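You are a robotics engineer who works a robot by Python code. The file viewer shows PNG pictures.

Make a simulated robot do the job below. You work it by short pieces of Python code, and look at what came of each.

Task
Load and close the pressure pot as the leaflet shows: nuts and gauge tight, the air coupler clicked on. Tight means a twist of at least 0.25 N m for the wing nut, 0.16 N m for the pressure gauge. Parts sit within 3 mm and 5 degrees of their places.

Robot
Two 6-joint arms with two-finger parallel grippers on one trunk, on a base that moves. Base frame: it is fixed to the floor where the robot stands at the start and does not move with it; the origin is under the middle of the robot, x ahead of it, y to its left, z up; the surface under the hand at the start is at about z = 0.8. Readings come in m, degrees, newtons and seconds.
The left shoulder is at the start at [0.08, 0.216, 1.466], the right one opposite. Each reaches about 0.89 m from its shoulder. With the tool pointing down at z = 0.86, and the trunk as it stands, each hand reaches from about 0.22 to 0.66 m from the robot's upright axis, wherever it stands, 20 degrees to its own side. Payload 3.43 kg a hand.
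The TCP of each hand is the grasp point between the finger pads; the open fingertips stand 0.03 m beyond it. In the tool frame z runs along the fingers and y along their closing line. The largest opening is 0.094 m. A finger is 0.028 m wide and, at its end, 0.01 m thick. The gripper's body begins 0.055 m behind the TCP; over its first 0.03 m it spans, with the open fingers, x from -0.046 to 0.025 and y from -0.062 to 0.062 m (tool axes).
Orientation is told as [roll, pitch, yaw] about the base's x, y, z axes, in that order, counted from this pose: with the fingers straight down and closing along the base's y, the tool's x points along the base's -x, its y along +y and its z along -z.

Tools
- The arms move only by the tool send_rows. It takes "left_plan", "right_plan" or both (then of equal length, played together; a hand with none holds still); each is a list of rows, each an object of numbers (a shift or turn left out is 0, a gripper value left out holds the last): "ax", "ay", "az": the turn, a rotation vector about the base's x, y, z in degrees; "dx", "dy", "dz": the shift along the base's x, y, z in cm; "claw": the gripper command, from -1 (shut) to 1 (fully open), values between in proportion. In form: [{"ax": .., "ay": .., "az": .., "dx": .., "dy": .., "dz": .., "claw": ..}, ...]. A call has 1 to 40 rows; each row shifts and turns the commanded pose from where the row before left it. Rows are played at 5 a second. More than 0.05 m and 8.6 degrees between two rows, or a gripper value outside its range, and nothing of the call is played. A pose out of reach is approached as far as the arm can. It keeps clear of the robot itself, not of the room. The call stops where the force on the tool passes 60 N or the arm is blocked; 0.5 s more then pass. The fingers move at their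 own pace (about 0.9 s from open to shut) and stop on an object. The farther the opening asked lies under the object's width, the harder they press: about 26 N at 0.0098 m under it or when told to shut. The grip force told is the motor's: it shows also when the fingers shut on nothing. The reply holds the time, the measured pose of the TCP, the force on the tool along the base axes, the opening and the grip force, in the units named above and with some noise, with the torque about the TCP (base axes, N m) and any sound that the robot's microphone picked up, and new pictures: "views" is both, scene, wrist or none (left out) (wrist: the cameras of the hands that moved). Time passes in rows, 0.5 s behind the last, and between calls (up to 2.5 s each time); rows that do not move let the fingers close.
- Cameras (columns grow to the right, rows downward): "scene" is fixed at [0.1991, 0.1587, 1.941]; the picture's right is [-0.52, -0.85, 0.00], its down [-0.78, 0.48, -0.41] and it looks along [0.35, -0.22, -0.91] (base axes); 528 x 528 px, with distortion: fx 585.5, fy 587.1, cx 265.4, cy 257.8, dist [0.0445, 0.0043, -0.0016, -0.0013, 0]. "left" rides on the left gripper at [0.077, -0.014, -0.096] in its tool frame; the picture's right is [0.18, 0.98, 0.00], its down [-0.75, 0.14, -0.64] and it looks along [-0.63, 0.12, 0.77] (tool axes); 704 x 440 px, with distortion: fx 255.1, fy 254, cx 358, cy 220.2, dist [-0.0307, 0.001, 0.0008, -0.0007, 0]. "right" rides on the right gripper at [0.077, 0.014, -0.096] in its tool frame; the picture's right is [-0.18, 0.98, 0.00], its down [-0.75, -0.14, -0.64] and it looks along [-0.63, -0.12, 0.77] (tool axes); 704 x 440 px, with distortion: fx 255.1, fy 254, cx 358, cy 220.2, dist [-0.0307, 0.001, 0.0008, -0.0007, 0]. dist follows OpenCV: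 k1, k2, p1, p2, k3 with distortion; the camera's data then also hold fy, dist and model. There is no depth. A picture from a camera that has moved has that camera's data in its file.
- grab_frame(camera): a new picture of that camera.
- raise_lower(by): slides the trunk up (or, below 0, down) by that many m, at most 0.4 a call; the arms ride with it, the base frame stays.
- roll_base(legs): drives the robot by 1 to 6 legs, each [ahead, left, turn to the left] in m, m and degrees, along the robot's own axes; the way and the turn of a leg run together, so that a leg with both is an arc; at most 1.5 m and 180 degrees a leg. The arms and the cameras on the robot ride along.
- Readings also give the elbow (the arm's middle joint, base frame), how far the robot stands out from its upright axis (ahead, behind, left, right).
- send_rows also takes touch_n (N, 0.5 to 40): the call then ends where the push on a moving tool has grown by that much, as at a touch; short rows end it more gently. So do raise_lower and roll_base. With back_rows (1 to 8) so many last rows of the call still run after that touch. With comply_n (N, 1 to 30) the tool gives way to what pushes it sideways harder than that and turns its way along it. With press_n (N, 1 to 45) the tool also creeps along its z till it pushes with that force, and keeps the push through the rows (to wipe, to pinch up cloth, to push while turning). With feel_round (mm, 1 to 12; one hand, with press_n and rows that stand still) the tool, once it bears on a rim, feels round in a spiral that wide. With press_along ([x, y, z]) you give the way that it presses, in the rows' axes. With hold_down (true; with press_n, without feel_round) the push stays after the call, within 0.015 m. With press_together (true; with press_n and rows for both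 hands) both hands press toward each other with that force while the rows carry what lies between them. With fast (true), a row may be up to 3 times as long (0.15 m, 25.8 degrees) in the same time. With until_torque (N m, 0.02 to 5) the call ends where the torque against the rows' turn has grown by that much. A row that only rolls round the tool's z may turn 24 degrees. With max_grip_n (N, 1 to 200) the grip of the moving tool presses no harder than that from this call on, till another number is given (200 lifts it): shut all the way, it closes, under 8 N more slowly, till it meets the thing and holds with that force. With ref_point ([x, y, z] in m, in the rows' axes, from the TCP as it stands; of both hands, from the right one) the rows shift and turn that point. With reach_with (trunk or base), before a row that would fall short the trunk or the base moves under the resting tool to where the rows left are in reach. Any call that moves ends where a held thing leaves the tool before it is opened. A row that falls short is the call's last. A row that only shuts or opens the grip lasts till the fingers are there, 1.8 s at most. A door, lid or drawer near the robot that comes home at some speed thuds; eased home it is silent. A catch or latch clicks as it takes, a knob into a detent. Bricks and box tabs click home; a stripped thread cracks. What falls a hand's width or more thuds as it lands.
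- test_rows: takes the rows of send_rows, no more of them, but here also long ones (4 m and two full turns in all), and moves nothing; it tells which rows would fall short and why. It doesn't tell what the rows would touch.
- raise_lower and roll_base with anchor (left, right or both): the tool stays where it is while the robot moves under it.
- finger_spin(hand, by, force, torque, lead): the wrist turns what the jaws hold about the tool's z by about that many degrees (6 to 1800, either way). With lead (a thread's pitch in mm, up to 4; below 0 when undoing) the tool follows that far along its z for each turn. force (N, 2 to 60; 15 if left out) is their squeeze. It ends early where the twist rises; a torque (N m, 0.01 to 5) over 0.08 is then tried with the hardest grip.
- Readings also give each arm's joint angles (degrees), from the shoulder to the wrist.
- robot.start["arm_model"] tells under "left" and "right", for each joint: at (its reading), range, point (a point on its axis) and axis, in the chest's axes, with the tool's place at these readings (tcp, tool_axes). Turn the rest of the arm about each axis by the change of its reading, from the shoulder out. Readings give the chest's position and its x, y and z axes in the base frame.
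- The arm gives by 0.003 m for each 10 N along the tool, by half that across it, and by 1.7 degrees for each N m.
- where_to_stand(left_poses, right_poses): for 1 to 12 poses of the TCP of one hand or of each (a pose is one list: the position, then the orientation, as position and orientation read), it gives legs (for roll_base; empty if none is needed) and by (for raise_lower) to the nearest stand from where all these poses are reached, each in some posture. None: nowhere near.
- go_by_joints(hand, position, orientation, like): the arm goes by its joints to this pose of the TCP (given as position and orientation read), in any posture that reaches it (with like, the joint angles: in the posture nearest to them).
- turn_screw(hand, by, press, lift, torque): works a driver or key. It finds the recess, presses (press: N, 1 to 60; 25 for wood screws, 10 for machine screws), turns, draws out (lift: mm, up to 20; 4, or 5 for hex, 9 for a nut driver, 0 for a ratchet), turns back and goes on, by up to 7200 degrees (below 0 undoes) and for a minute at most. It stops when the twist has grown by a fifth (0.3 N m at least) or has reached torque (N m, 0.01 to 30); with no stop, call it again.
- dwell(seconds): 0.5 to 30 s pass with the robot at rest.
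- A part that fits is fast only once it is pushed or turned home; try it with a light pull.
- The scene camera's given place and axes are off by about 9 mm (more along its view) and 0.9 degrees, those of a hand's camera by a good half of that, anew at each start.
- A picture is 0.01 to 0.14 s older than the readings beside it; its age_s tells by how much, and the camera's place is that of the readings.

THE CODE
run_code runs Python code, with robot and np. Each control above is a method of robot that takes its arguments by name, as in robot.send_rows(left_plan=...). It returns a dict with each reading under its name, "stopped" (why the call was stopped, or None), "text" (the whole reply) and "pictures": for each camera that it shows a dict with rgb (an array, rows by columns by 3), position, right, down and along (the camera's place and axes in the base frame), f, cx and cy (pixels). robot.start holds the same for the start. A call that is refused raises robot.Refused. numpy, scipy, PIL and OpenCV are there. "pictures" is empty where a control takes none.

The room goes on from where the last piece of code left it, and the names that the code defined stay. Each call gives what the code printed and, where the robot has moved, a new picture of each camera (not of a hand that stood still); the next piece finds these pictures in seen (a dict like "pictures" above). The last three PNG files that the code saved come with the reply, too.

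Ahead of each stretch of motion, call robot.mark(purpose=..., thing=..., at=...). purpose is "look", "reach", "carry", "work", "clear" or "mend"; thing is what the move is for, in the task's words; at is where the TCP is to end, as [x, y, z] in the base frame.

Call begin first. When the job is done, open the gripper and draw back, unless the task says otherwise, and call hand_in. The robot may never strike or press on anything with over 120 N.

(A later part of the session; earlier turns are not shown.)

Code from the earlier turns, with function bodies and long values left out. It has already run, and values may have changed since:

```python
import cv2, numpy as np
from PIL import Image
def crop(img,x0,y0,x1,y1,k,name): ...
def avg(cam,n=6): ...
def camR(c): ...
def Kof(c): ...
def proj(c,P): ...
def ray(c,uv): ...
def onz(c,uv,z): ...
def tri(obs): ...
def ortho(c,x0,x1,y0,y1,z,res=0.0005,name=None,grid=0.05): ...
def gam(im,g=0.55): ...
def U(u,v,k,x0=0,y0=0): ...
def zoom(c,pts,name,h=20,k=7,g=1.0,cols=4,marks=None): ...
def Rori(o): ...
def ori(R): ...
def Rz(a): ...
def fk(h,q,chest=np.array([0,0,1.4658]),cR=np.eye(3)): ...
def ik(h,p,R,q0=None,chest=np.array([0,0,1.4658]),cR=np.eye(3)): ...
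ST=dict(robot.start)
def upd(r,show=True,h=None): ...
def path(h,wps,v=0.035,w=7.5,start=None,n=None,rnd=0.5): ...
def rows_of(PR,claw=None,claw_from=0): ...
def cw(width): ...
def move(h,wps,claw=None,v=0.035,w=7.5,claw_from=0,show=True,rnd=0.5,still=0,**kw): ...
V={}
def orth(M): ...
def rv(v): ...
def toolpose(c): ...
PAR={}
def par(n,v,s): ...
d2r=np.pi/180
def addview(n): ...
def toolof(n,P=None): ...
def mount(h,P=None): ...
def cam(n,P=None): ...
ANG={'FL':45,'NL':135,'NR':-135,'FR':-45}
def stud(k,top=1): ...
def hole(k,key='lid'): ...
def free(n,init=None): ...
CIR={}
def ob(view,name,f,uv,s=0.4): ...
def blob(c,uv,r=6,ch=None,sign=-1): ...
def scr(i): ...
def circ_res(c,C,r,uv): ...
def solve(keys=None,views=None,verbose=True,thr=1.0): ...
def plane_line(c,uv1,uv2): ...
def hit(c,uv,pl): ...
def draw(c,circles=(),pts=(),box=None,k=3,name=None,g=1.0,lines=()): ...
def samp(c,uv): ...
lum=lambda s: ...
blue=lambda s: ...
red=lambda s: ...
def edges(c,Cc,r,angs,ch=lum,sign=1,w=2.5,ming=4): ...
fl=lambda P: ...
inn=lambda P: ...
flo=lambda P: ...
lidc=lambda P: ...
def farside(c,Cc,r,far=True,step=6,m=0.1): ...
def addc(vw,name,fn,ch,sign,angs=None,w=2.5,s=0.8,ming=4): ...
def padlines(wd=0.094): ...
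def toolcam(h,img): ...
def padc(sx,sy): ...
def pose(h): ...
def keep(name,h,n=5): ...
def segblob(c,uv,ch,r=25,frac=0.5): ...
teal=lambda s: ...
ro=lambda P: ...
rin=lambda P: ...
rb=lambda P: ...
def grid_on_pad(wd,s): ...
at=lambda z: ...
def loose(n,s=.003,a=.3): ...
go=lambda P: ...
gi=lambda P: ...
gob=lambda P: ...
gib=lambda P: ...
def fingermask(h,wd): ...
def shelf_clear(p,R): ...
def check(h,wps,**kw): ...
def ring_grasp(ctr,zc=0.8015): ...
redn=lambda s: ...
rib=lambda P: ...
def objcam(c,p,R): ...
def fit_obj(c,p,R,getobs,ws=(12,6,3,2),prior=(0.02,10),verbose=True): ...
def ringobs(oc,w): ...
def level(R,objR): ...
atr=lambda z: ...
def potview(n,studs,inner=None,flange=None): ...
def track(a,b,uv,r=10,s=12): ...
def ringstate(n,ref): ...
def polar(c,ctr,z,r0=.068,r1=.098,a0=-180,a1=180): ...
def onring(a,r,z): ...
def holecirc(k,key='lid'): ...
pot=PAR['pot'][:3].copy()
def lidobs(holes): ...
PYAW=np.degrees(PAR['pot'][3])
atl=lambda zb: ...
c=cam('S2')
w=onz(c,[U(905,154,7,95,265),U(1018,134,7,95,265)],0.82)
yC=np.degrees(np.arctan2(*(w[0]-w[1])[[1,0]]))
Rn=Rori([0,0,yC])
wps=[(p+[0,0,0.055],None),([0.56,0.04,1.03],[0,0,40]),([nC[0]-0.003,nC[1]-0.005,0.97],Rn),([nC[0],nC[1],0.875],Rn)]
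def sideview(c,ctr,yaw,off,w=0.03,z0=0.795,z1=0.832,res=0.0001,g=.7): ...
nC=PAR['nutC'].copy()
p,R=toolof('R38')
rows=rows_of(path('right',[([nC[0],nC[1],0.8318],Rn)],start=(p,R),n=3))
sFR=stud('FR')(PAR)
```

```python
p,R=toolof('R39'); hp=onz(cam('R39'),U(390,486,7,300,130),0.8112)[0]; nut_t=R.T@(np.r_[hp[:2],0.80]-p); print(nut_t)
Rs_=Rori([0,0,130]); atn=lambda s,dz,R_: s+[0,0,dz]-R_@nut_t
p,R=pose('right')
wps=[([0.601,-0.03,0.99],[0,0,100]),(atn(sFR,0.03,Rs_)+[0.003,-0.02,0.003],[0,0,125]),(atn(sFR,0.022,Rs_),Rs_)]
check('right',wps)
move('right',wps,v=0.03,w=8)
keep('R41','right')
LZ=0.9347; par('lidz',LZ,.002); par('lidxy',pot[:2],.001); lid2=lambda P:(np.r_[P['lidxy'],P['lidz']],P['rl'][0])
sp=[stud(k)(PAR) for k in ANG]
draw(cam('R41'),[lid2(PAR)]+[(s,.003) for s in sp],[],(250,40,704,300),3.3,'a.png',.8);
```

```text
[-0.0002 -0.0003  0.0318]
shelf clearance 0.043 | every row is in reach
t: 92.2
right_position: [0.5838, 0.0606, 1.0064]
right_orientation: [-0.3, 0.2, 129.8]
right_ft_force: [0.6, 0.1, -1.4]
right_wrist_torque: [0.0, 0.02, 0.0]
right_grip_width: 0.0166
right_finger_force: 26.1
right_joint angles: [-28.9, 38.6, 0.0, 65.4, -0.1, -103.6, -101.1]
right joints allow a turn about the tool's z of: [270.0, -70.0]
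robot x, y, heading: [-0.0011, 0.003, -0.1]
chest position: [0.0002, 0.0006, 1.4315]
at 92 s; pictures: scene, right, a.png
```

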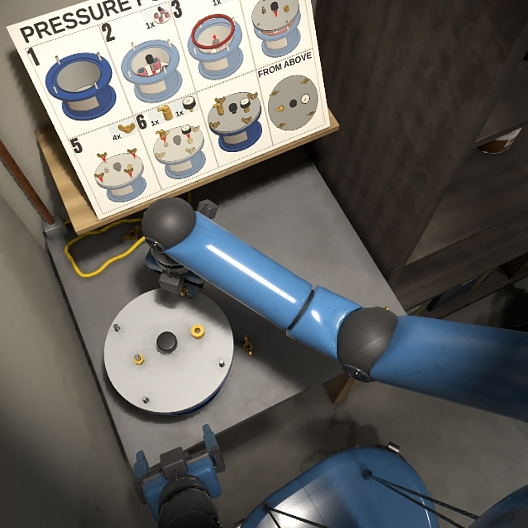

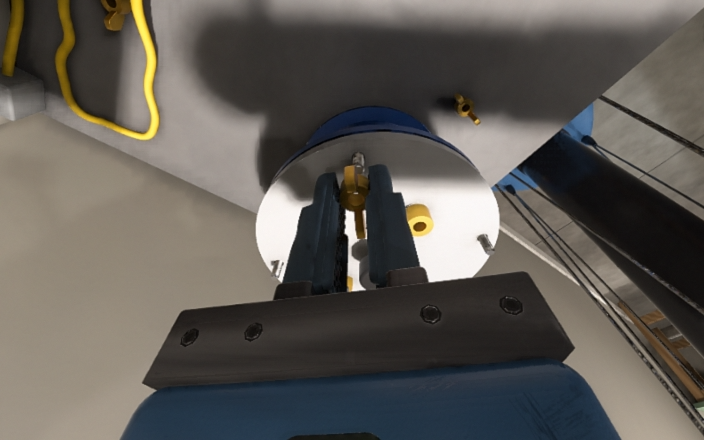

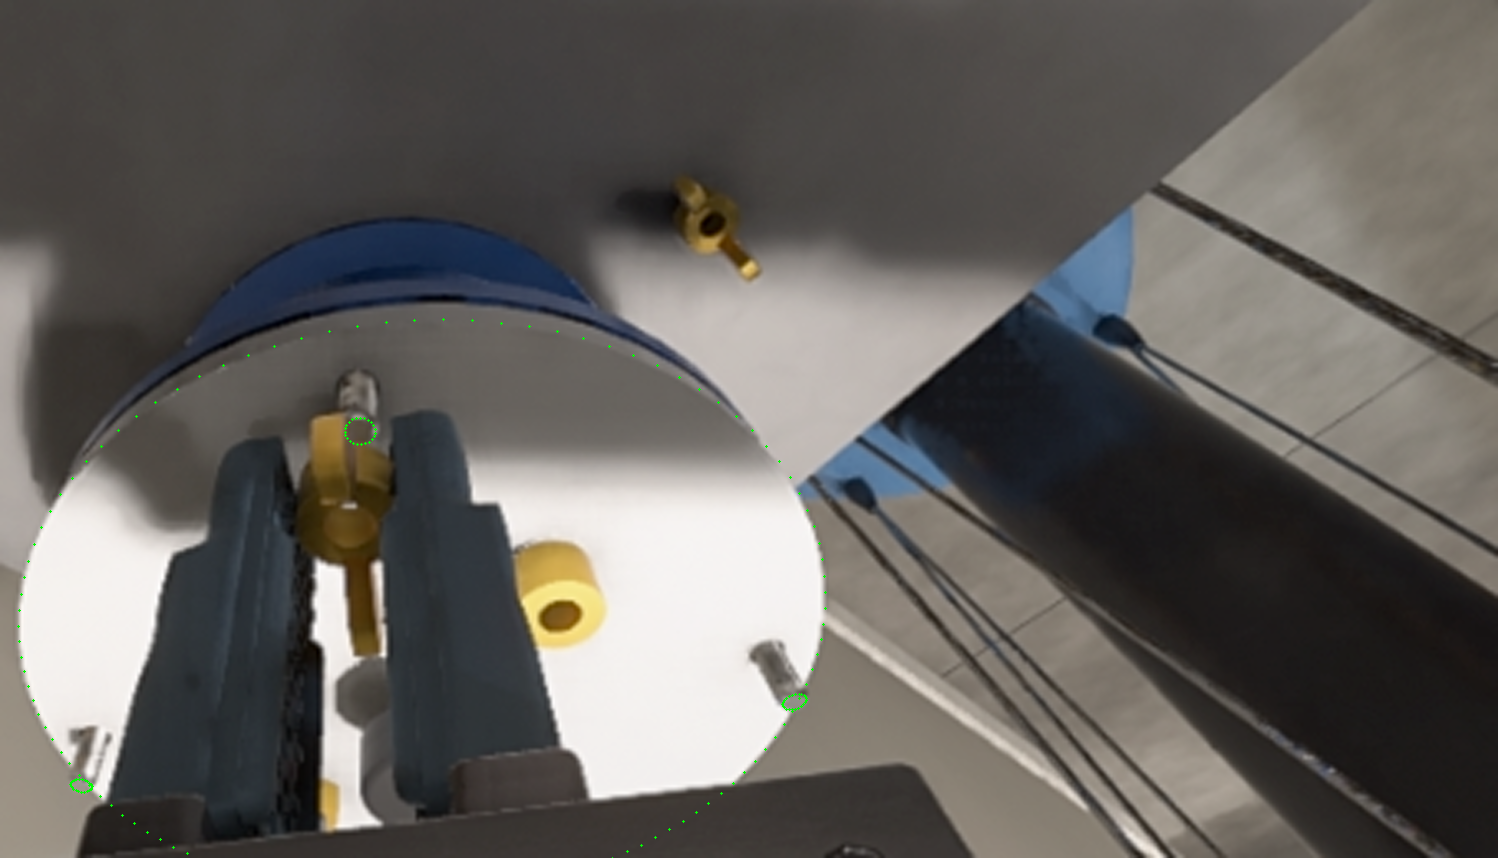

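```python
fingermask('right',.0166)
addc('S19','lid',lid2,lum,-1,ming=10); addc('R41','lid',lid2,lum,-1,np.r_[-10:35:3,165:210:3,228:265:3],ming=10)
ob('R41','nutB',free('nutB'),U(711,223,3.3,250,40),0.4); ob('R41','studNR',stud('NR'),U(792,701,3.3,250,40),0.6)
fingermask('right',.0505); addc('R36','lid',lid2,lum,-1,ming=10)
zoom(V['R36'],[proj(cam('R36'),stud(k)(PAR))[0] for k in ['NR','NL']],'a.png',h=20,k=10,cols=2)
solve(['lidz','lidxy','v_R41','v_R36'],['S19','R41','R36']); print(PAR['lidz'],PAR['lidxy']-pot[:2],PAR['v_R41'])
p,R=toolof('R41'); print('nut - stud',p+R@nut_t-sFR)
rows=rows_of(path('right',[(atn(sFR,0.004,Rs_),Rs_)],start=(p,R),n=3))
upd(robot.send_rows(right_plan=rows),False)
keep('R42','right'); fingermask('right',.0166)
addc('R42','lid',lid2,lum,-1,np.r_[-10:35:3,165:210:3,228:265:3],ming=10); ob('R42','nutB',free('nutB'),blob(V['R42'],proj(cam('R42'),PAR['nutB'])[0],6),0.4)
print(solve(['v_R42'],['R42'])); p,R=toolof('R42'); print('nut - stud',p+R@nut_t-sFR,PAR['v_R42'])
draw(cam('R42'),[lid2(PAR)]+[(s,.003) for s in sp],[],(220,60,560,300),4,'b.png',.8);
```

```text
cost 1.836895848556154 100
[0.9349] [-0.      0.0003] [-0.     -0.0002  0.0003  0.0004  0.0001 -0.0001]
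nut - stud [0.002  0.0004 0.0222]
cost 2.883748432623326 33
{'v_R42': array([0.0002, 0.0003, 0.0004, 0.0015, 0.0015, 0.0016])}
nut - stud [ 0.0004 -0.0008  0.0038] [ 0.0002  0.0002 -0.0003  0.0004 -0.0004  0.0001]
at 93 s; pictures: scene, right, a.png, b.png
```

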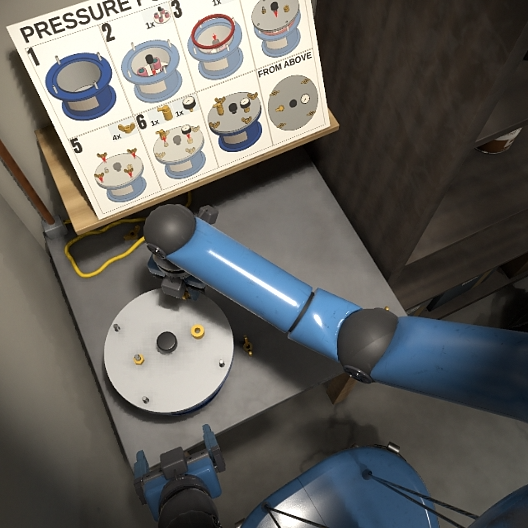

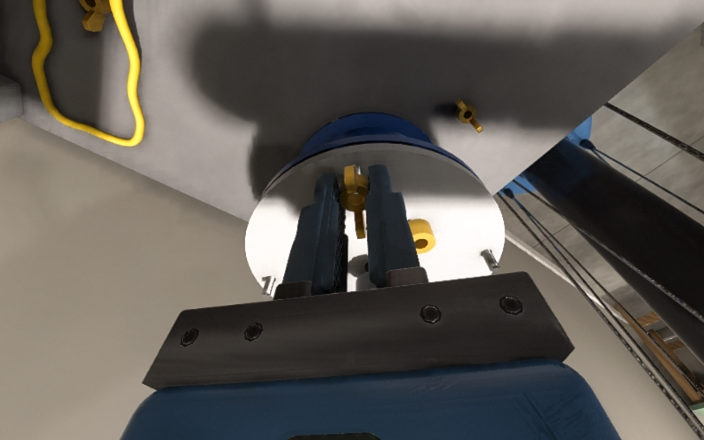

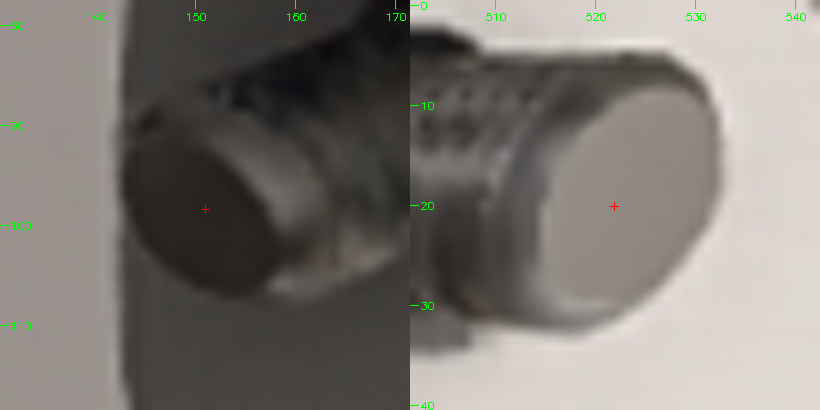

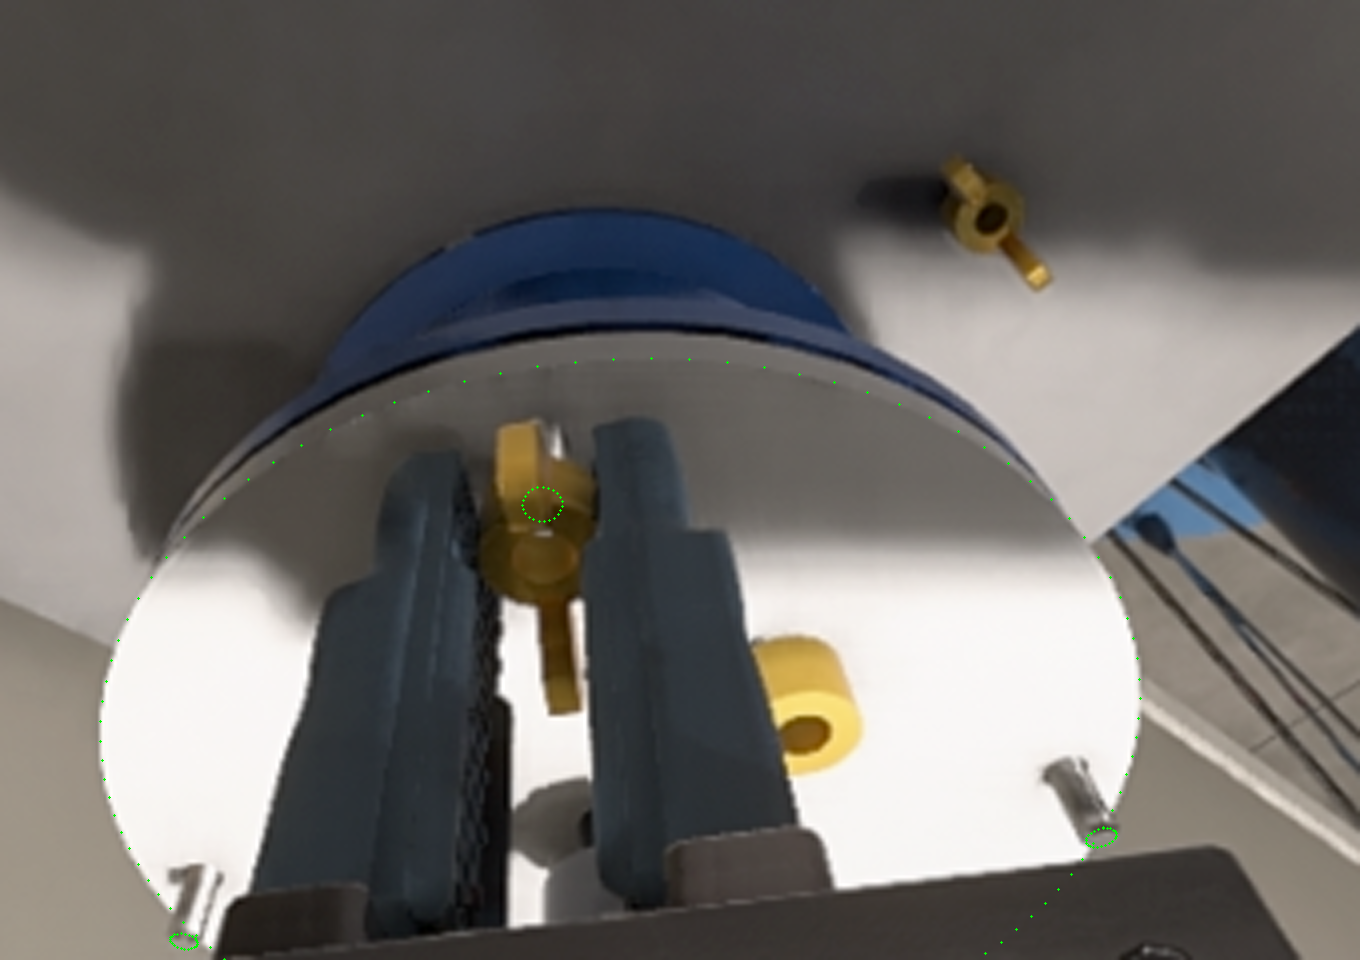

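```python
upd(robot.send_rows(right_plan=[{'dx':-0.04,'dy':0.08,'dz':-0.15}]+[{'dz':-0.15}]*14,touch_n=3),h='right')
def lidview(n,wd,angs=None):
    keep(n,'right',4); fingermask('right',wd); c=cam(n)
    a=farside(c,*lid2(PAR),step=3); a=np.array([x for x in a if min(abs((x-PYAW-b+180)%360-180) for b in ANG.values())>14])
    if len(a): addc(n,'lid',lid2,lum,-1,a,ming=10)
    if (n,'lid') in CIR: solve(['v_'+n],[n],False)
    return toolof(n)
p,R=lidview('R43',.0166); print('nut - stud',p+R@nut_t-sFR)
draw(cam('R43'),[lid2(PAR)]+[(s,.003) for s in sp],[],(220,60,560,300),4,'b.png',.8);
```

```text
t: 96.5
right_position: [0.5818, 0.0616, 0.9716]
right_orientation: [0.1, 0.4, 130.2]
right_ft_force: [0.3, 0.6, 1.6]
right_wrist_torque: [0.03, 0.0, -0.01]
right_grip_width: 0.0166
right_finger_force: 26.1
right_joint angles: [-29.1, 38.1, 0.0, 59.7, -0.3, -97.8, -101.3]
right joints allow a turn about the tool's z of: [270.0, -70.0]
robot x, y, heading: [-0.0011, 0.003, -0.1]
chest position: [-0.0001, 0.0004, 1.4315]
stopped in row 15 (right hand): the force on the tool changed by as much as was asked; the commanded pose now lies on the row's line, as far along as the tool got
nut - stud [-0.      0.0009 -0.0138]
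at 97 s; pictures: scene, right, b.png
```

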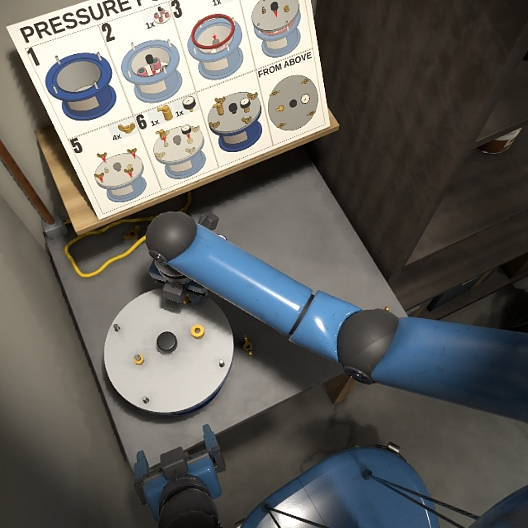

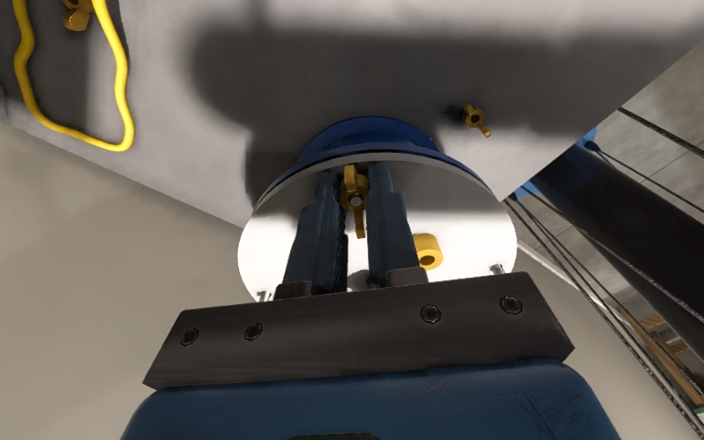

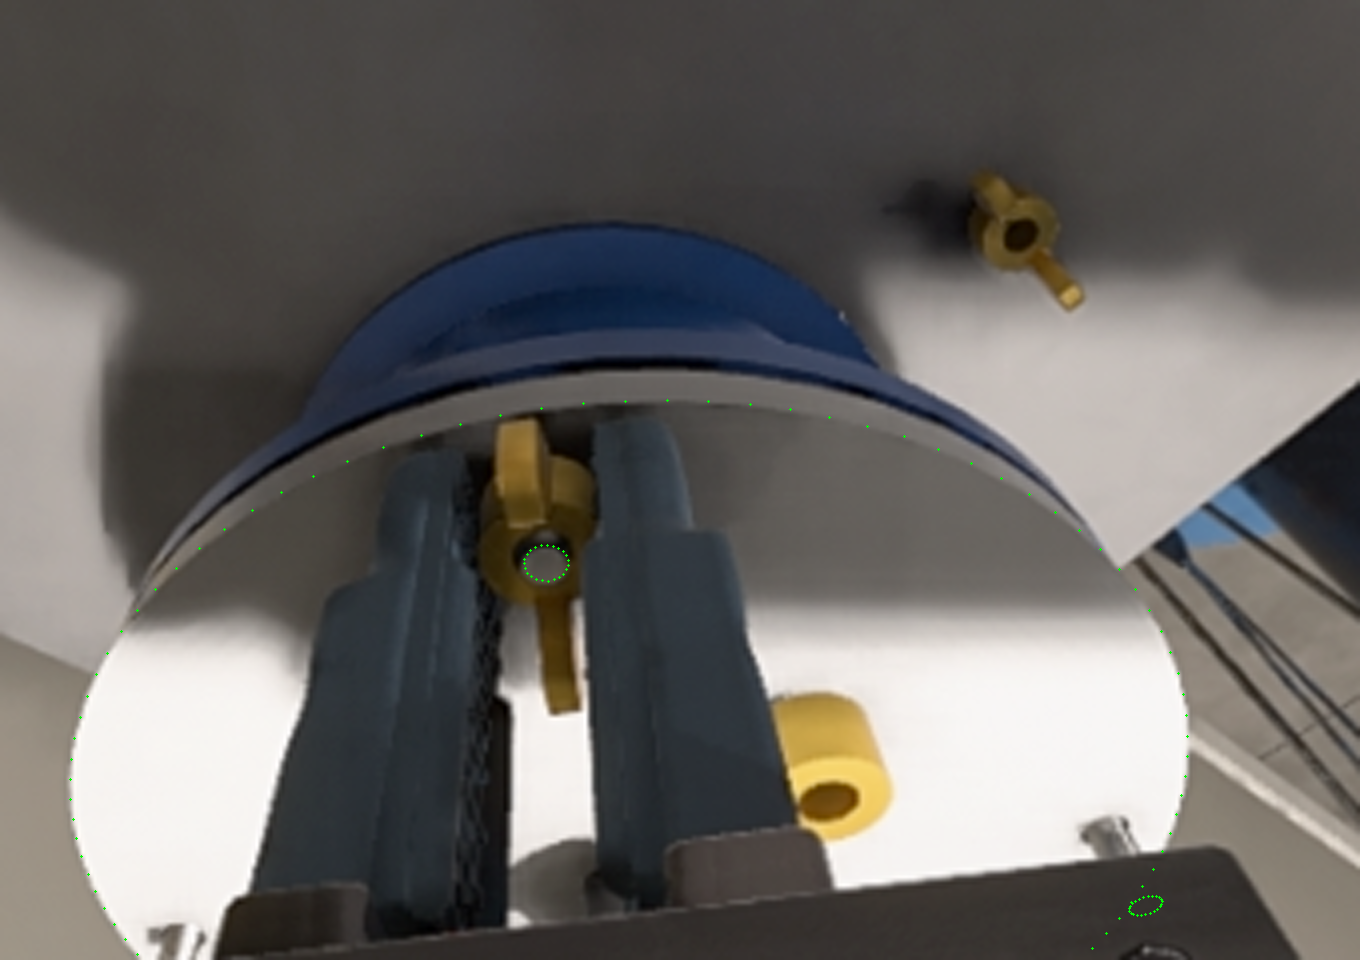

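```python
robot.mark(purpose='work',thing='wing nut',at=[sFR[0],sFR[1],0.967])
try:
    upd(robot.send_rows(right_plan=[{'az':-22.5,'dz':-0.012,'dy':-0.004}]*8,until_torque=0.15),h='right')
except robot.Refused as e: print('refused',e)
p,R=lidview('R44',.0166); print('nut - stud',p+R@nut_t-sFR)
draw(cam('R44'),[lid2(PAR)]+[(s,.003) for s in sp],[],(220,60,560,300),4,'b.png',.8);
```

```text
t: 98.6
right_position: [0.5815, 0.0612, 0.9701]
right_orientation: [0.0, 0.0, -50.2]
right_ft_force: [4.8, 0.6, 1.1]
right_wrist_torque: [0.03, -0.02, 0.05]
right_grip_width: 0.0166
right_finger_force: 26.1
right_joint angles: [-28.9, 37.9, 0.0, 60.0, 0.0, -97.9, 79.1]
right joints allow a turn about the tool's z of: [90.0, -250.0]
robot x, y, heading: [-0.0011, 0.003, -0.1]
chest position: [0.0012, 0.0003, 1.4317]
nut - stud [ 0.0005 -0.0007 -0.0142]
at 99 s; pictures: scene, right, b.png
```

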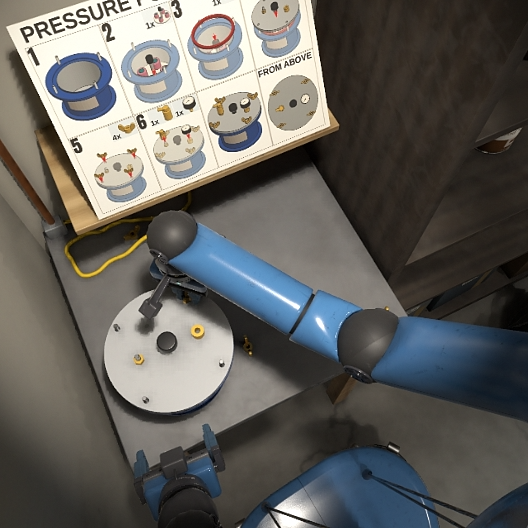

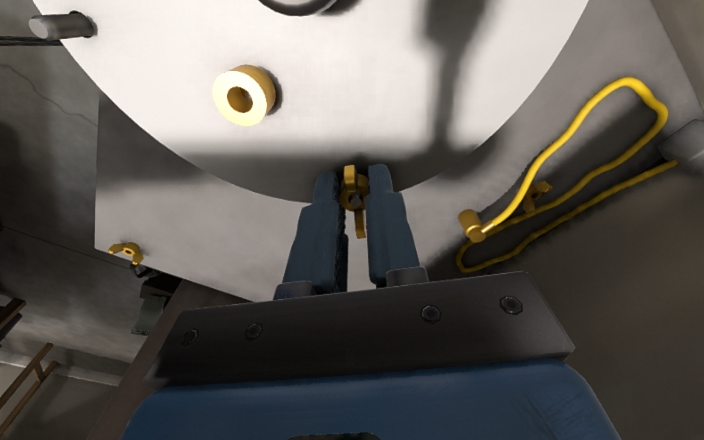

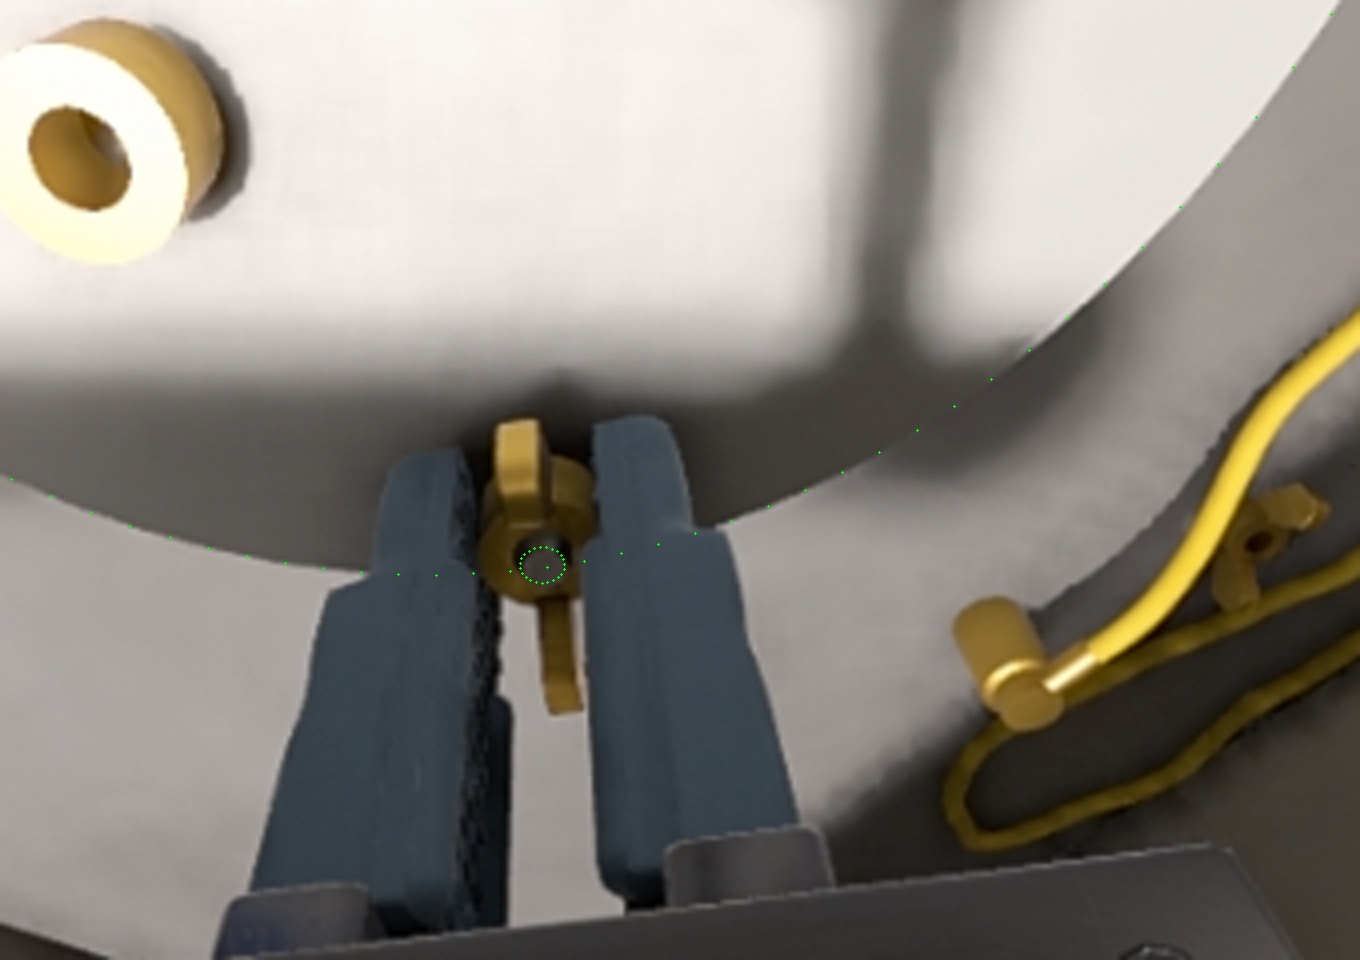

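```python
def brief(r,h='right'):
    ex=[l for l in r['text'].split('\n') if any(w in l.lower() for w in ('sound','stopped','click','crack','thud','microphone','heard'))]
    print('t',r['t'],'p',r[h+'_position'],'o',r[h+'_orientation'],'F',r[h+'_ft_force'],r.get(h+'_mean force',''),'T',r[h+'_wrist_torque'],'w',r[h+'_grip_width'],r[h+'_finger_force'],ex)
    return r
def regrip(ang=180,wd=0.05,d=(0,0,0)):
    n=int(np.ceil(abs(ang)/23.5)); 
    rows=[{'claw':cw(wd)}]+[{'az':ang/n,'dx':d[0]*100/n,'dy':d[1]*100/n,'dz':d[2]*100/n}]*n+[{'claw':-1}]
    return brief(upd(robot.send_rows(right_plan=rows),False))
def turn(ang=180,tq=0.15,pitch=0.00125,step=22.5):
    n=int(np.ceil(ang/step))
    return brief(upd(robot.send_rows(right_plan=[{'az':-ang/n,'dz':-pitch*100*ang/360/n}]*n,until_torque=tq),False))
ims=[]
for i in range(3):
    regrip(d=(0.0004,0,0.0003) if i==0 else (0,0,0))
    r=turn()
    p,R=lidview('Ra%d'%i,.0166); print('   tcp - stud',p-sFR); ims.append(gam(V['Ra%d'%i]['rgb'],.7)[150:250,315:400])
    if r['stopped']: break
crop(np.hstack(ims),0,0,85*len(ims),100,6,'a.png')
```

```text
t 103.2 p [0.5803, 0.0608, 0.9702] o [0.1, 0.2, 130.3] F [0.1, 1.3, 0.2]  T [0.0, -0.01, -0.01] w 0.0166 26.3 []
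t 105.1 p [0.5816, 0.0599, 0.9701] o [0.3, 0.0, -50.0] F [2.0, -1.8, 0.9]  T [0.03, -0.02, 0.03] w 0.0166 25.8 []
   tcp - stud [ 0.0004 -0.0005  0.0167]
t 108.9 p [0.5808, 0.062, 0.9702] o [0.3, 0.1, 130.3] F [0.2, 0.5, 1.2]  T [-0.02, 0.03, 0.01] w 0.0166 26.4 []
t 111.0 p [0.5809, 0.0607, 0.9688] o [0.2, 0.0, -50.0] F [-0.4, -1.0, 1.2]  T [-0.02, 0.0, 0.08] w 0.0166 26.1 []
   tcp - stud [ 0.0003 -0.0002  0.0157]
t 114.7 p [0.581, 0.0608, 0.9688] o [0.2, 0.1, 130.2] F [0.4, 1.1, 0.0]  T [0.02, -0.01, -0.02] w 0.0166 25.3 []
t 116.7 p [0.5814, 0.0621, 0.9688] o [0.2, 0.1, -49.8] F [-0.9, 0.7, 1.7]  T [0.01, 0.01, 0.06] w 0.0166 26.7 []
   tcp - stud [0.0001 0.0004 0.0151]
at 117 s; pictures: scene, a.png
```

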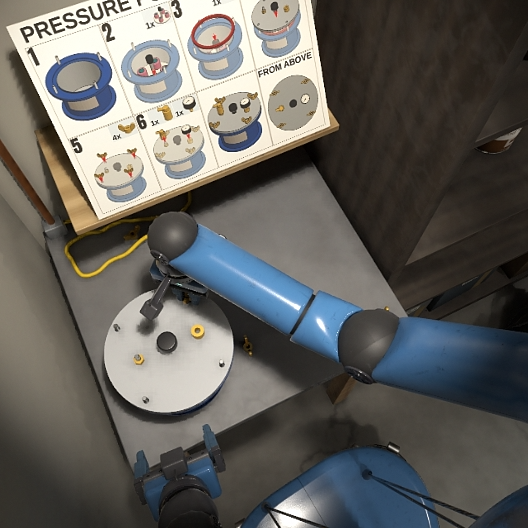

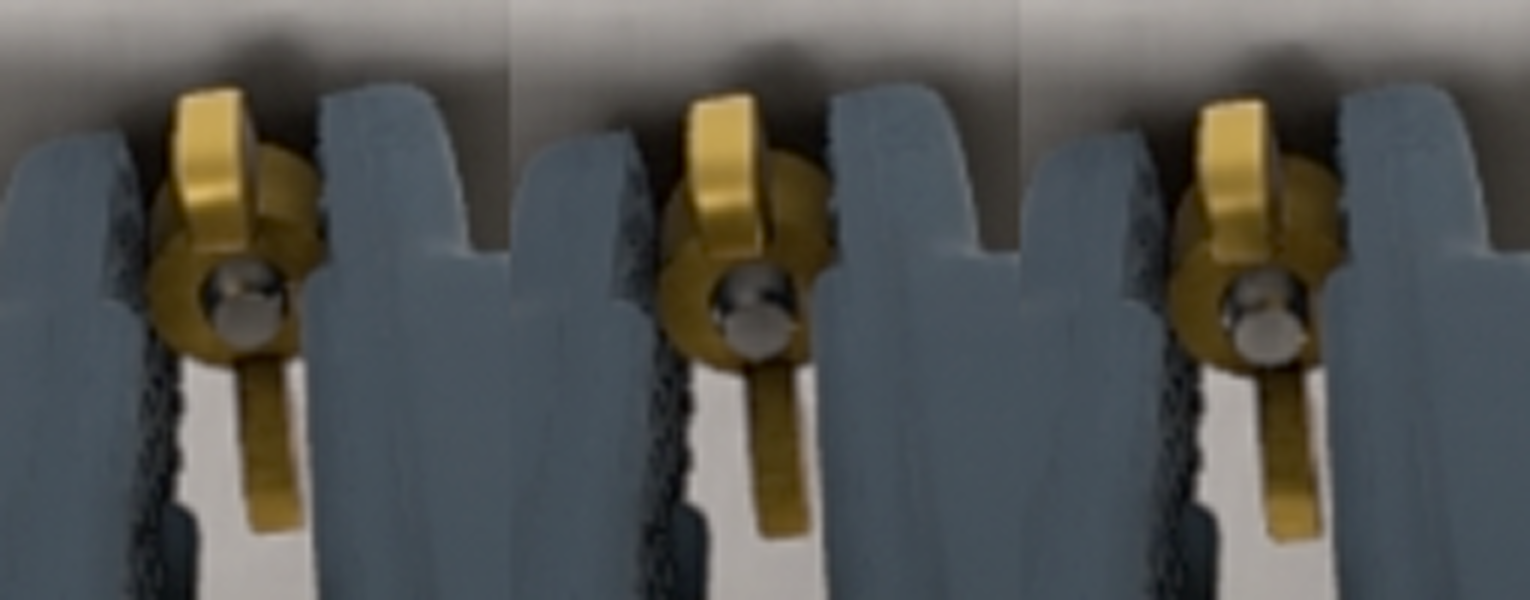

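```python
ims=[gam(V['R44']['rgb'],.7)[150:250,325:390]]
for i in range(3,6):
    regrip(d=(0,0,0.0002))
    r=turn()
    p,R=lidview('Ra%d'%i,.0166); print('   tcp - stud',p-sFR); ims.append(gam(V['Ra%d'%i]['rgb'],.7)[150:250,325:390])
    if r['stopped']: break
crop(np.hstack(ims),0,0,65*len(ims),100,6,'a.png')
```

```text
t 120.5 p [0.5816, 0.0622, 0.9685] o [0.2, 0.1, 130.4] F [-0.2, 0.3, 0.3]  T [-0.04, -0.03, -0.01] w 0.0166 25.9 []
t 122.5 p [0.5808, 0.0608, 0.9669] o [0.2, 0.1, -49.9] F [-0.5, -0.8, -0.2]  T [-0.02, 0.01, 0.05] w 0.0166 25.1 []
   tcp - stud [ 0.0003 -0.0003  0.014 ]
t 126.5 p [0.5808, 0.061, 0.9668] o [0.0, -0.2, 130.4] F [-0.3, 1.2, 0.4]  T [0.0, -0.02, 0.0] w 0.0166 26.2 []
t 128.6 p [0.5808, 0.0609, 0.9662] o [0.1, 0.1, -49.7] F [-1.2, -0.6, 0.6]  T [-0.02, 0.01, 0.01] w 0.0166 26.0 []
   tcp - stud [ 0.0005 -0.0003  0.0132]
t 132.5 p [0.5809, 0.0609, 0.9661] o [0.2, -0.1, 130.2] F [-1.0, 0.1, 0.1]  T [-0.01, 0.04, 0.03] w 0.0166 26.1 []
t 134.6 p [0.5814, 0.0606, 0.966] o [0.1, 0.2, -50.0] F [-0.3, 0.1, 0.3]  T [0.02, -0.03, 0.03] w 0.0166 25.6 []
   tcp - stud [ 0.0004 -0.0002  0.0125]
at 135 s; pictures: scene, a.png
```

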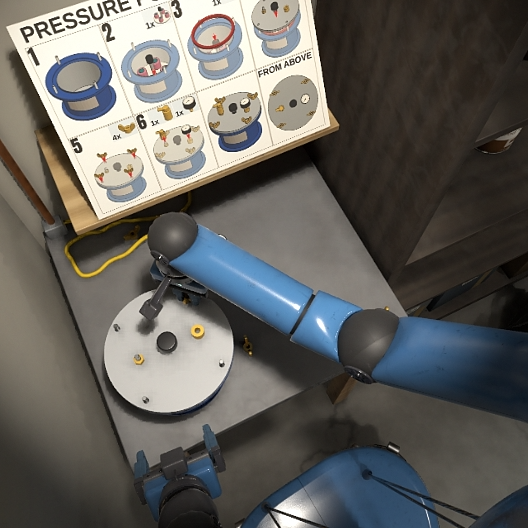

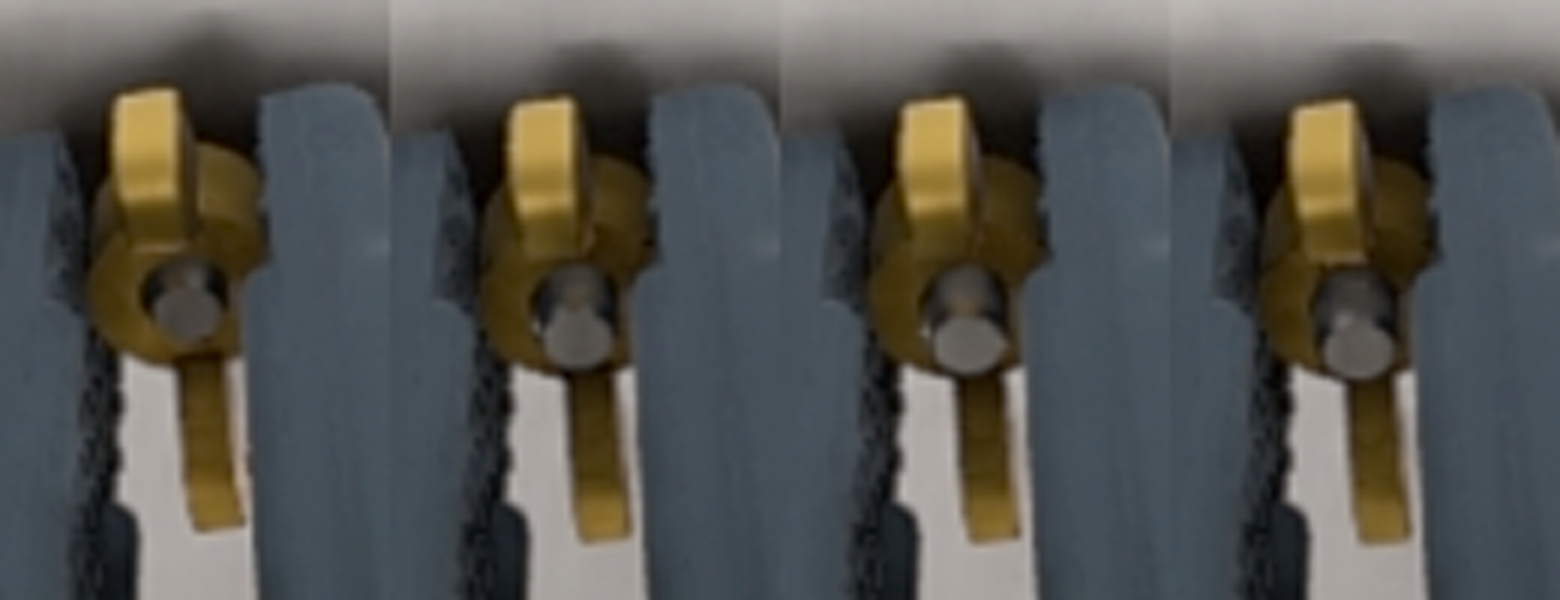

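```python
ims=[]
for i in range(6,8):
    regrip(d=(0,0,0.002 if i==6 else 0.0006))
    r=turn(step=15)
    p,R=lidview('Ra%d'%i,.0166); print('   tcp - stud',p-sFR); ims.append(gam(V['Ra%d'%i]['rgb'],.7)[150:250,315:400])
    if r['stopped']: break
crop(np.hstack(ims),0,0,85*len(ims),100,6,'a.png')
```

```text
t 138.1 p [0.5818, 0.0609, 0.9685] o [0.2, -0.2, 129.9] F [-1.0, -1.3, -0.5]  T [-0.01, 0.04, 0.0] w 0.0166 26.1 []
t 140.9 p [0.5825, 0.061, 0.9673] o [0.0, -0.3, -49.8] F [-1.0, -0.5, 3.0]  T [-0.03, -0.02, 0.1] w 0.0166 26.2 []
   tcp - stud [ 0.0004 -0.0001  0.0137]
t 144.4 p [0.5828, 0.0609, 0.9675] o [0.3, -0.1, 130.0] F [0.4, 0.0, 1.2]  T [0.0, 0.01, -0.03] w 0.0166 26.0 []
t 145.3 p [0.5827, 0.0609, 0.9675] o [0.4, -0.1, 115.5] F [-0.7, -1.0, 0.2]  T [0.05, 0.06, -0.07] w 0.0164 26.3 ['stopped in row 3 (right hand): the torque grew by the amount asked; the commanded pose is now the measured one']
   tcp - stud [0.0003 0.0004 0.0141]
at 145 s; pictures: scene, right, a.png
```

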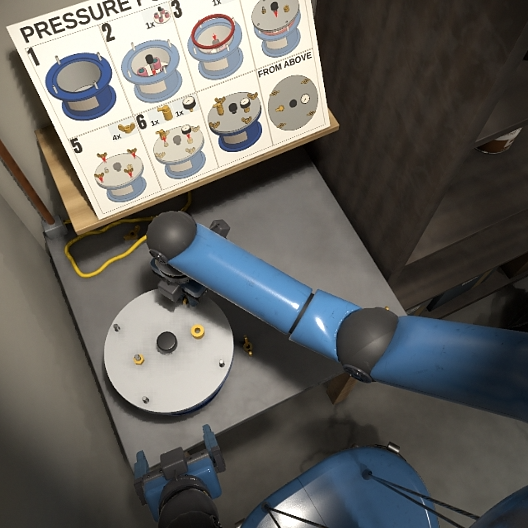

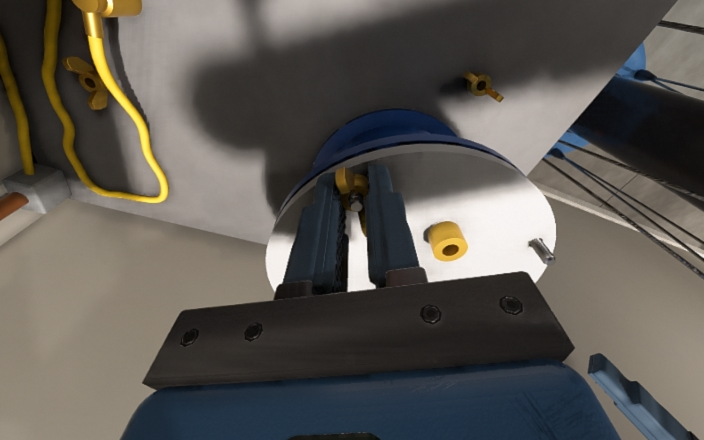

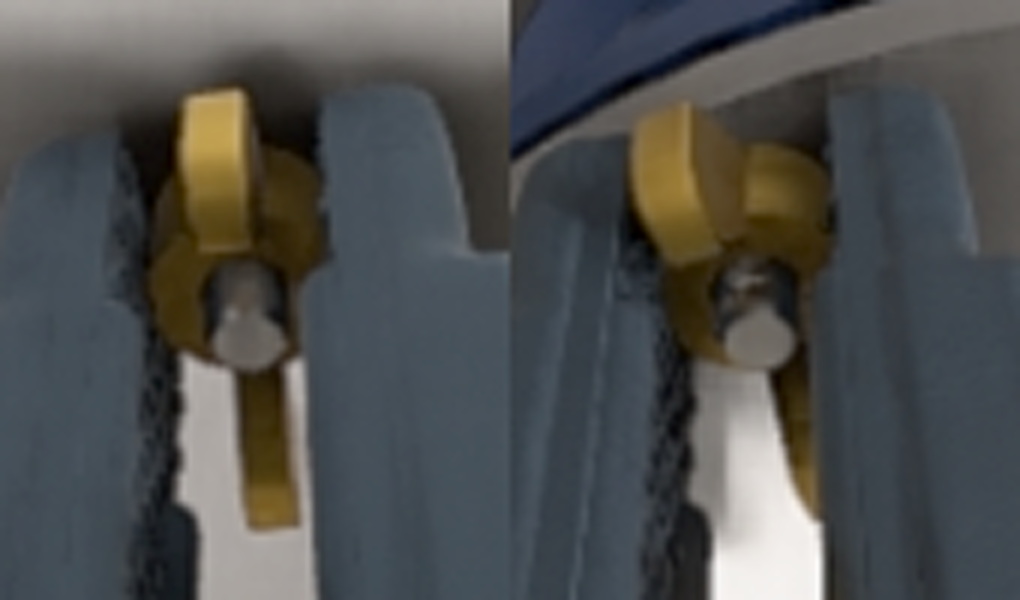

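```python
def tighten(goal=0.36,step=3,nmax=14):
    for i in range(nmax):
        r=brief(upd(robot.send_rows(right_plan=[{'az':-step}]),False))
        if r['right_wrist_torque'][2]>=goal or r['stopped']: break
    return r
tighten()
keep('R45','right'); crop(gam(V['R45']['rgb'],.7),300,140,420,260,6,'a.png')
```

```text
t 145.9 p [0.5827, 0.0608, 0.9675] o [0.4, -0.2, 112.8] F [-1.4, -0.9, 0.5]  T [-0.03, 0.0, 0.01] w 0.0166 25.7 []
t 146.4 p [0.5827, 0.0608, 0.9674] o [0.3, -0.1, 109.7] F [-0.3, -0.6, 0.5]  T [0.01, -0.03, -0.02] w 0.0162 25.5 []
t 146.8 p [0.5827, 0.0607, 0.9674] o [0.3, -0.1, 106.8] F [0.1, -0.7, 0.2]  T [-0.01, -0.03, 0.07] w 0.016 25.9 []
t 147.2 p [0.5827, 0.0608, 0.9674] o [0.3, -0.1, 104.0] F [0.1, 0.3, 2.1]  T [0.0, 0.07, 0.08] w 0.0159 26.2 []
t 147.6 p [0.5827, 0.0607, 0.9674] o [0.2, -0.1, 100.9] F [-0.5, -0.3, 0.8]  T [0.05, -0.1, 0.1] w 0.0159 25.9 []
t 148.1 p [0.5827, 0.0607, 0.9674] o [0.2, -0.1, 98.0] F [-0.6, -0.7, 1.2]  T [0.01, -0.07, 0.12] w 0.0159 25.8 []
t 148.5 p [0.5826, 0.0607, 0.9674] o [0.2, -0.1, 94.9] F [-0.3, 0.0, 0.7]  T [0.02, -0.02, 0.2] w 0.0159 26.5 []
t 149.0 p [0.5826, 0.0607, 0.9674] o [0.2, -0.1, 92.1] F [0.1, -0.5, 1.2]  T [0.04, 0.0, 0.19] w 0.0159 26.2 []
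t 149.5 p [0.5826, 0.0607, 0.9674] o [0.2, -0.2, 88.7] F [-0.4, -0.7, 0.5]  T [0.03, -0.02, 0.18] w 0.0159 25.8 []
t 149.9 p [0.5826, 0.0607, 0.9674] o [0.2, -0.1, 86.0] F [-0.5, 0.9, 0.5]  T [-0.02, 0.01, 0.24] w 0.0159 26.0 []
t 150.4 p [0.5826, 0.0607, 0.9674] o [0.2, -0.2, 83.0] F [0.0, 0.4, -0.5]  T [0.02, 0.07, 0.21] w 0.0159 26.4 []
t 151.0 p [0.5826, 0.0607, 0.9674] o [0.2, -0.3, 80.0] F [-0.3, 0.1, 1.0]  T [-0.02, 0.01, 0.27] w 0.0159 26.3 []
t 151.6 p [0.5826, 0.0607, 0.9674] o [0.1, -0.2, 77.1] F [-0.3, -0.3, 0.9]  T [0.01, 0.12, 0.28] w 0.016 26.4 []
t 152.2 p [0.5826, 0.0607, 0.9674] o [0.2, -0.2, 74.1] F [-1.5, -0.8, 0.9]  T [0.0, 0.15, 0.33] w 0.016 26.3 []
at 152 s; pictures: scene, right, a.png
```

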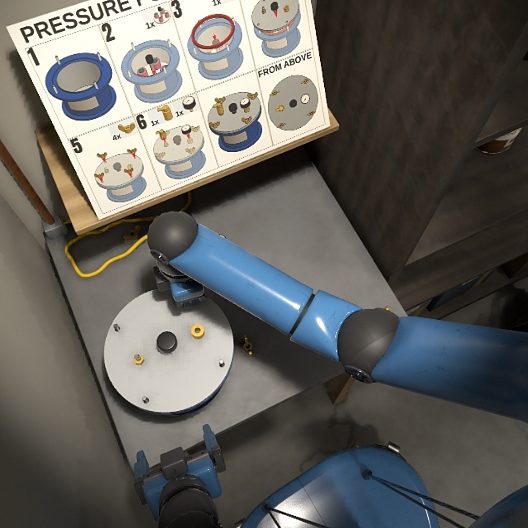

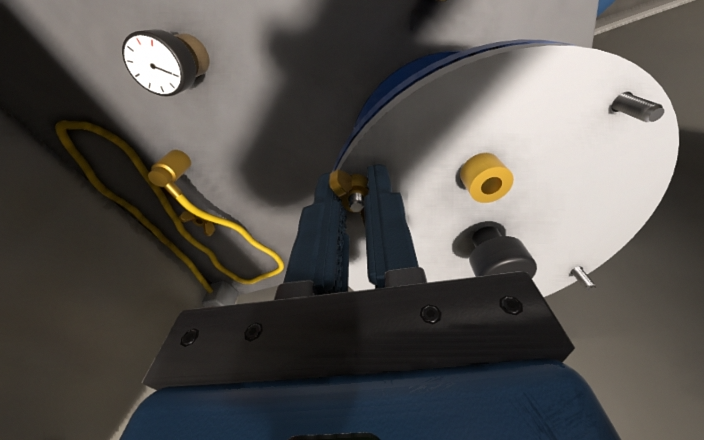

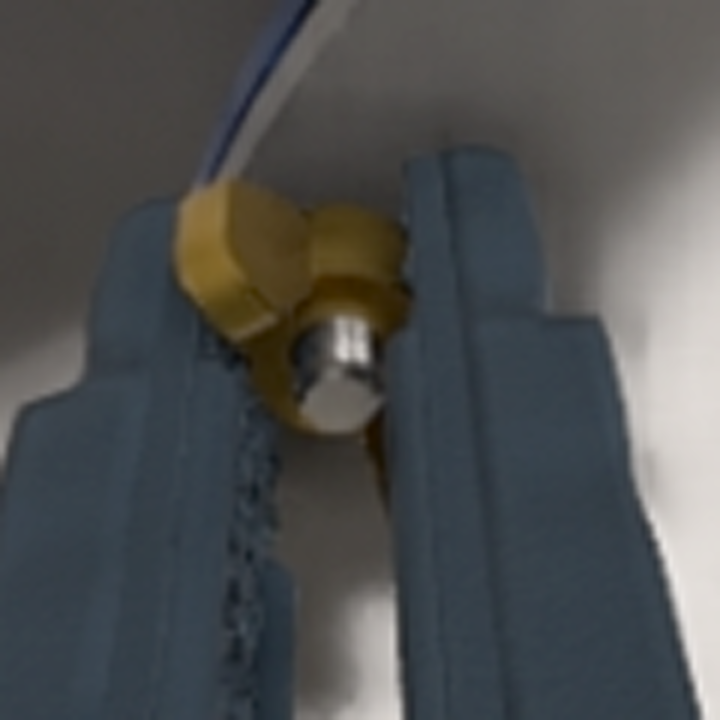

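```python
tighten(0.38,4,3)
keep('R46','right')
c=cam('S2'); w=onz(c,[U(1053,510,7,95,265),U(1087,618,7,95,265)],0.822); yB=np.degrees(np.arctan2(*(w[0]-w[1])[[1,0]])); print('B',yB)
c=cam('R0'); w=onz(c,[U(152,270,2.8,280,30),U(161,165,2.8,280,30)],0.821); yA=np.degrees(np.arctan2(*(w[0]-w[1])[[1,0]])); print('A',yA,PAR['nutA'])
```

```text
t 153.0 p [0.5826, 0.0607, 0.9674] o [0.2, -0.1, 70.0] F [0.1, -1.0, -0.6]  T [-0.1, 0.11, 0.21] w 0.016 26.1 []
t 153.5 p [0.5826, 0.0607, 0.9673] o [0.3, -0.1, 66.3] F [-1.9, -1.7, -0.9]  T [-0.02, -0.06, 0.38] w 0.016 25.7 []
B -13.725546270677905
A -18.638679966038435 [ 0.383  -0.2702  0.81  ]
at 154 s; pictures: scene, right
```

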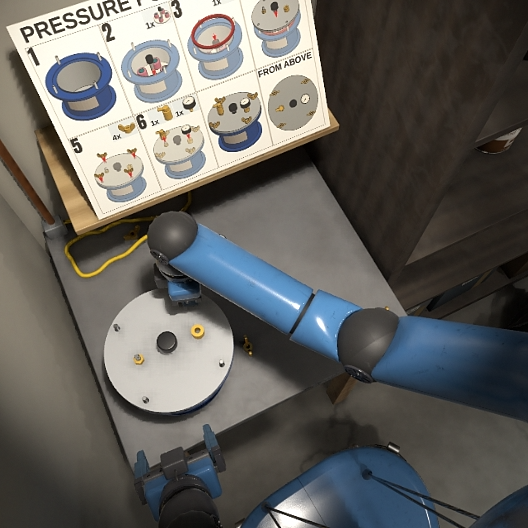

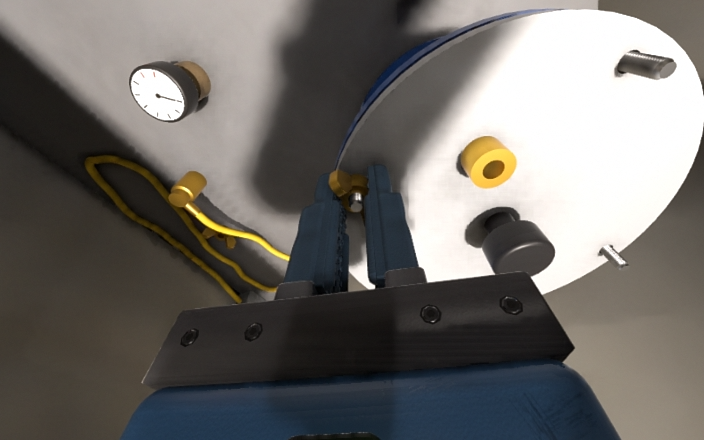

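```python
nA=PAR['nutA']; RnA=Rori([0,0,yA]); p,R=pose('right')
robot.mark(purpose='clear',thing='wing nut',at=(p+[0,0,.045]).tolist())
upd(robot.send_rows(right_plan=[{'claw':cw(0.04)}]),False)
robot.mark(purpose='reach',thing='wing nut',at=[nA[0],nA[1],0.832])
wps=[(p+[0,0,0.045],None),([0.53,-0.05,1.015],[0,0,40]),([0.40,-0.24,0.94],RnA),([nA[0],nA[1],0.868],RnA)]
PR=path('right',wps,v=0.035,w=8,rnd=0.4); rr_=rows_of(PR)
rl_=rows_of(path('left',[([0.195,0.215,0.955],[0,-20,0])],n=len(rr_)))
print(len(rr_),robot.test_rows(left_plan=rl_,right_plan=rr_)['text'])
q,e=ik('left',np.array([0.195,0.215,0.955]),Rori([0,-20,0]),ST['left_joint angles'],np.array(ST['chest position'])); print(q,e)
```

```text
16 right hand would fall short: row 6 (row 6: joint 5 at its end (1 is at the shoulder); short by 0.011 m and 3.0 degrees; another posture of the arm reaches the last pose; with reach_with the robot looks for a place from which the rows are in reach)
[ -0.6618 -54.2357   0.     143.1575  -0.2432 -68.9447   0.7092] 3.613572916293915e-13
at 155 s; pictures: scene, right
```

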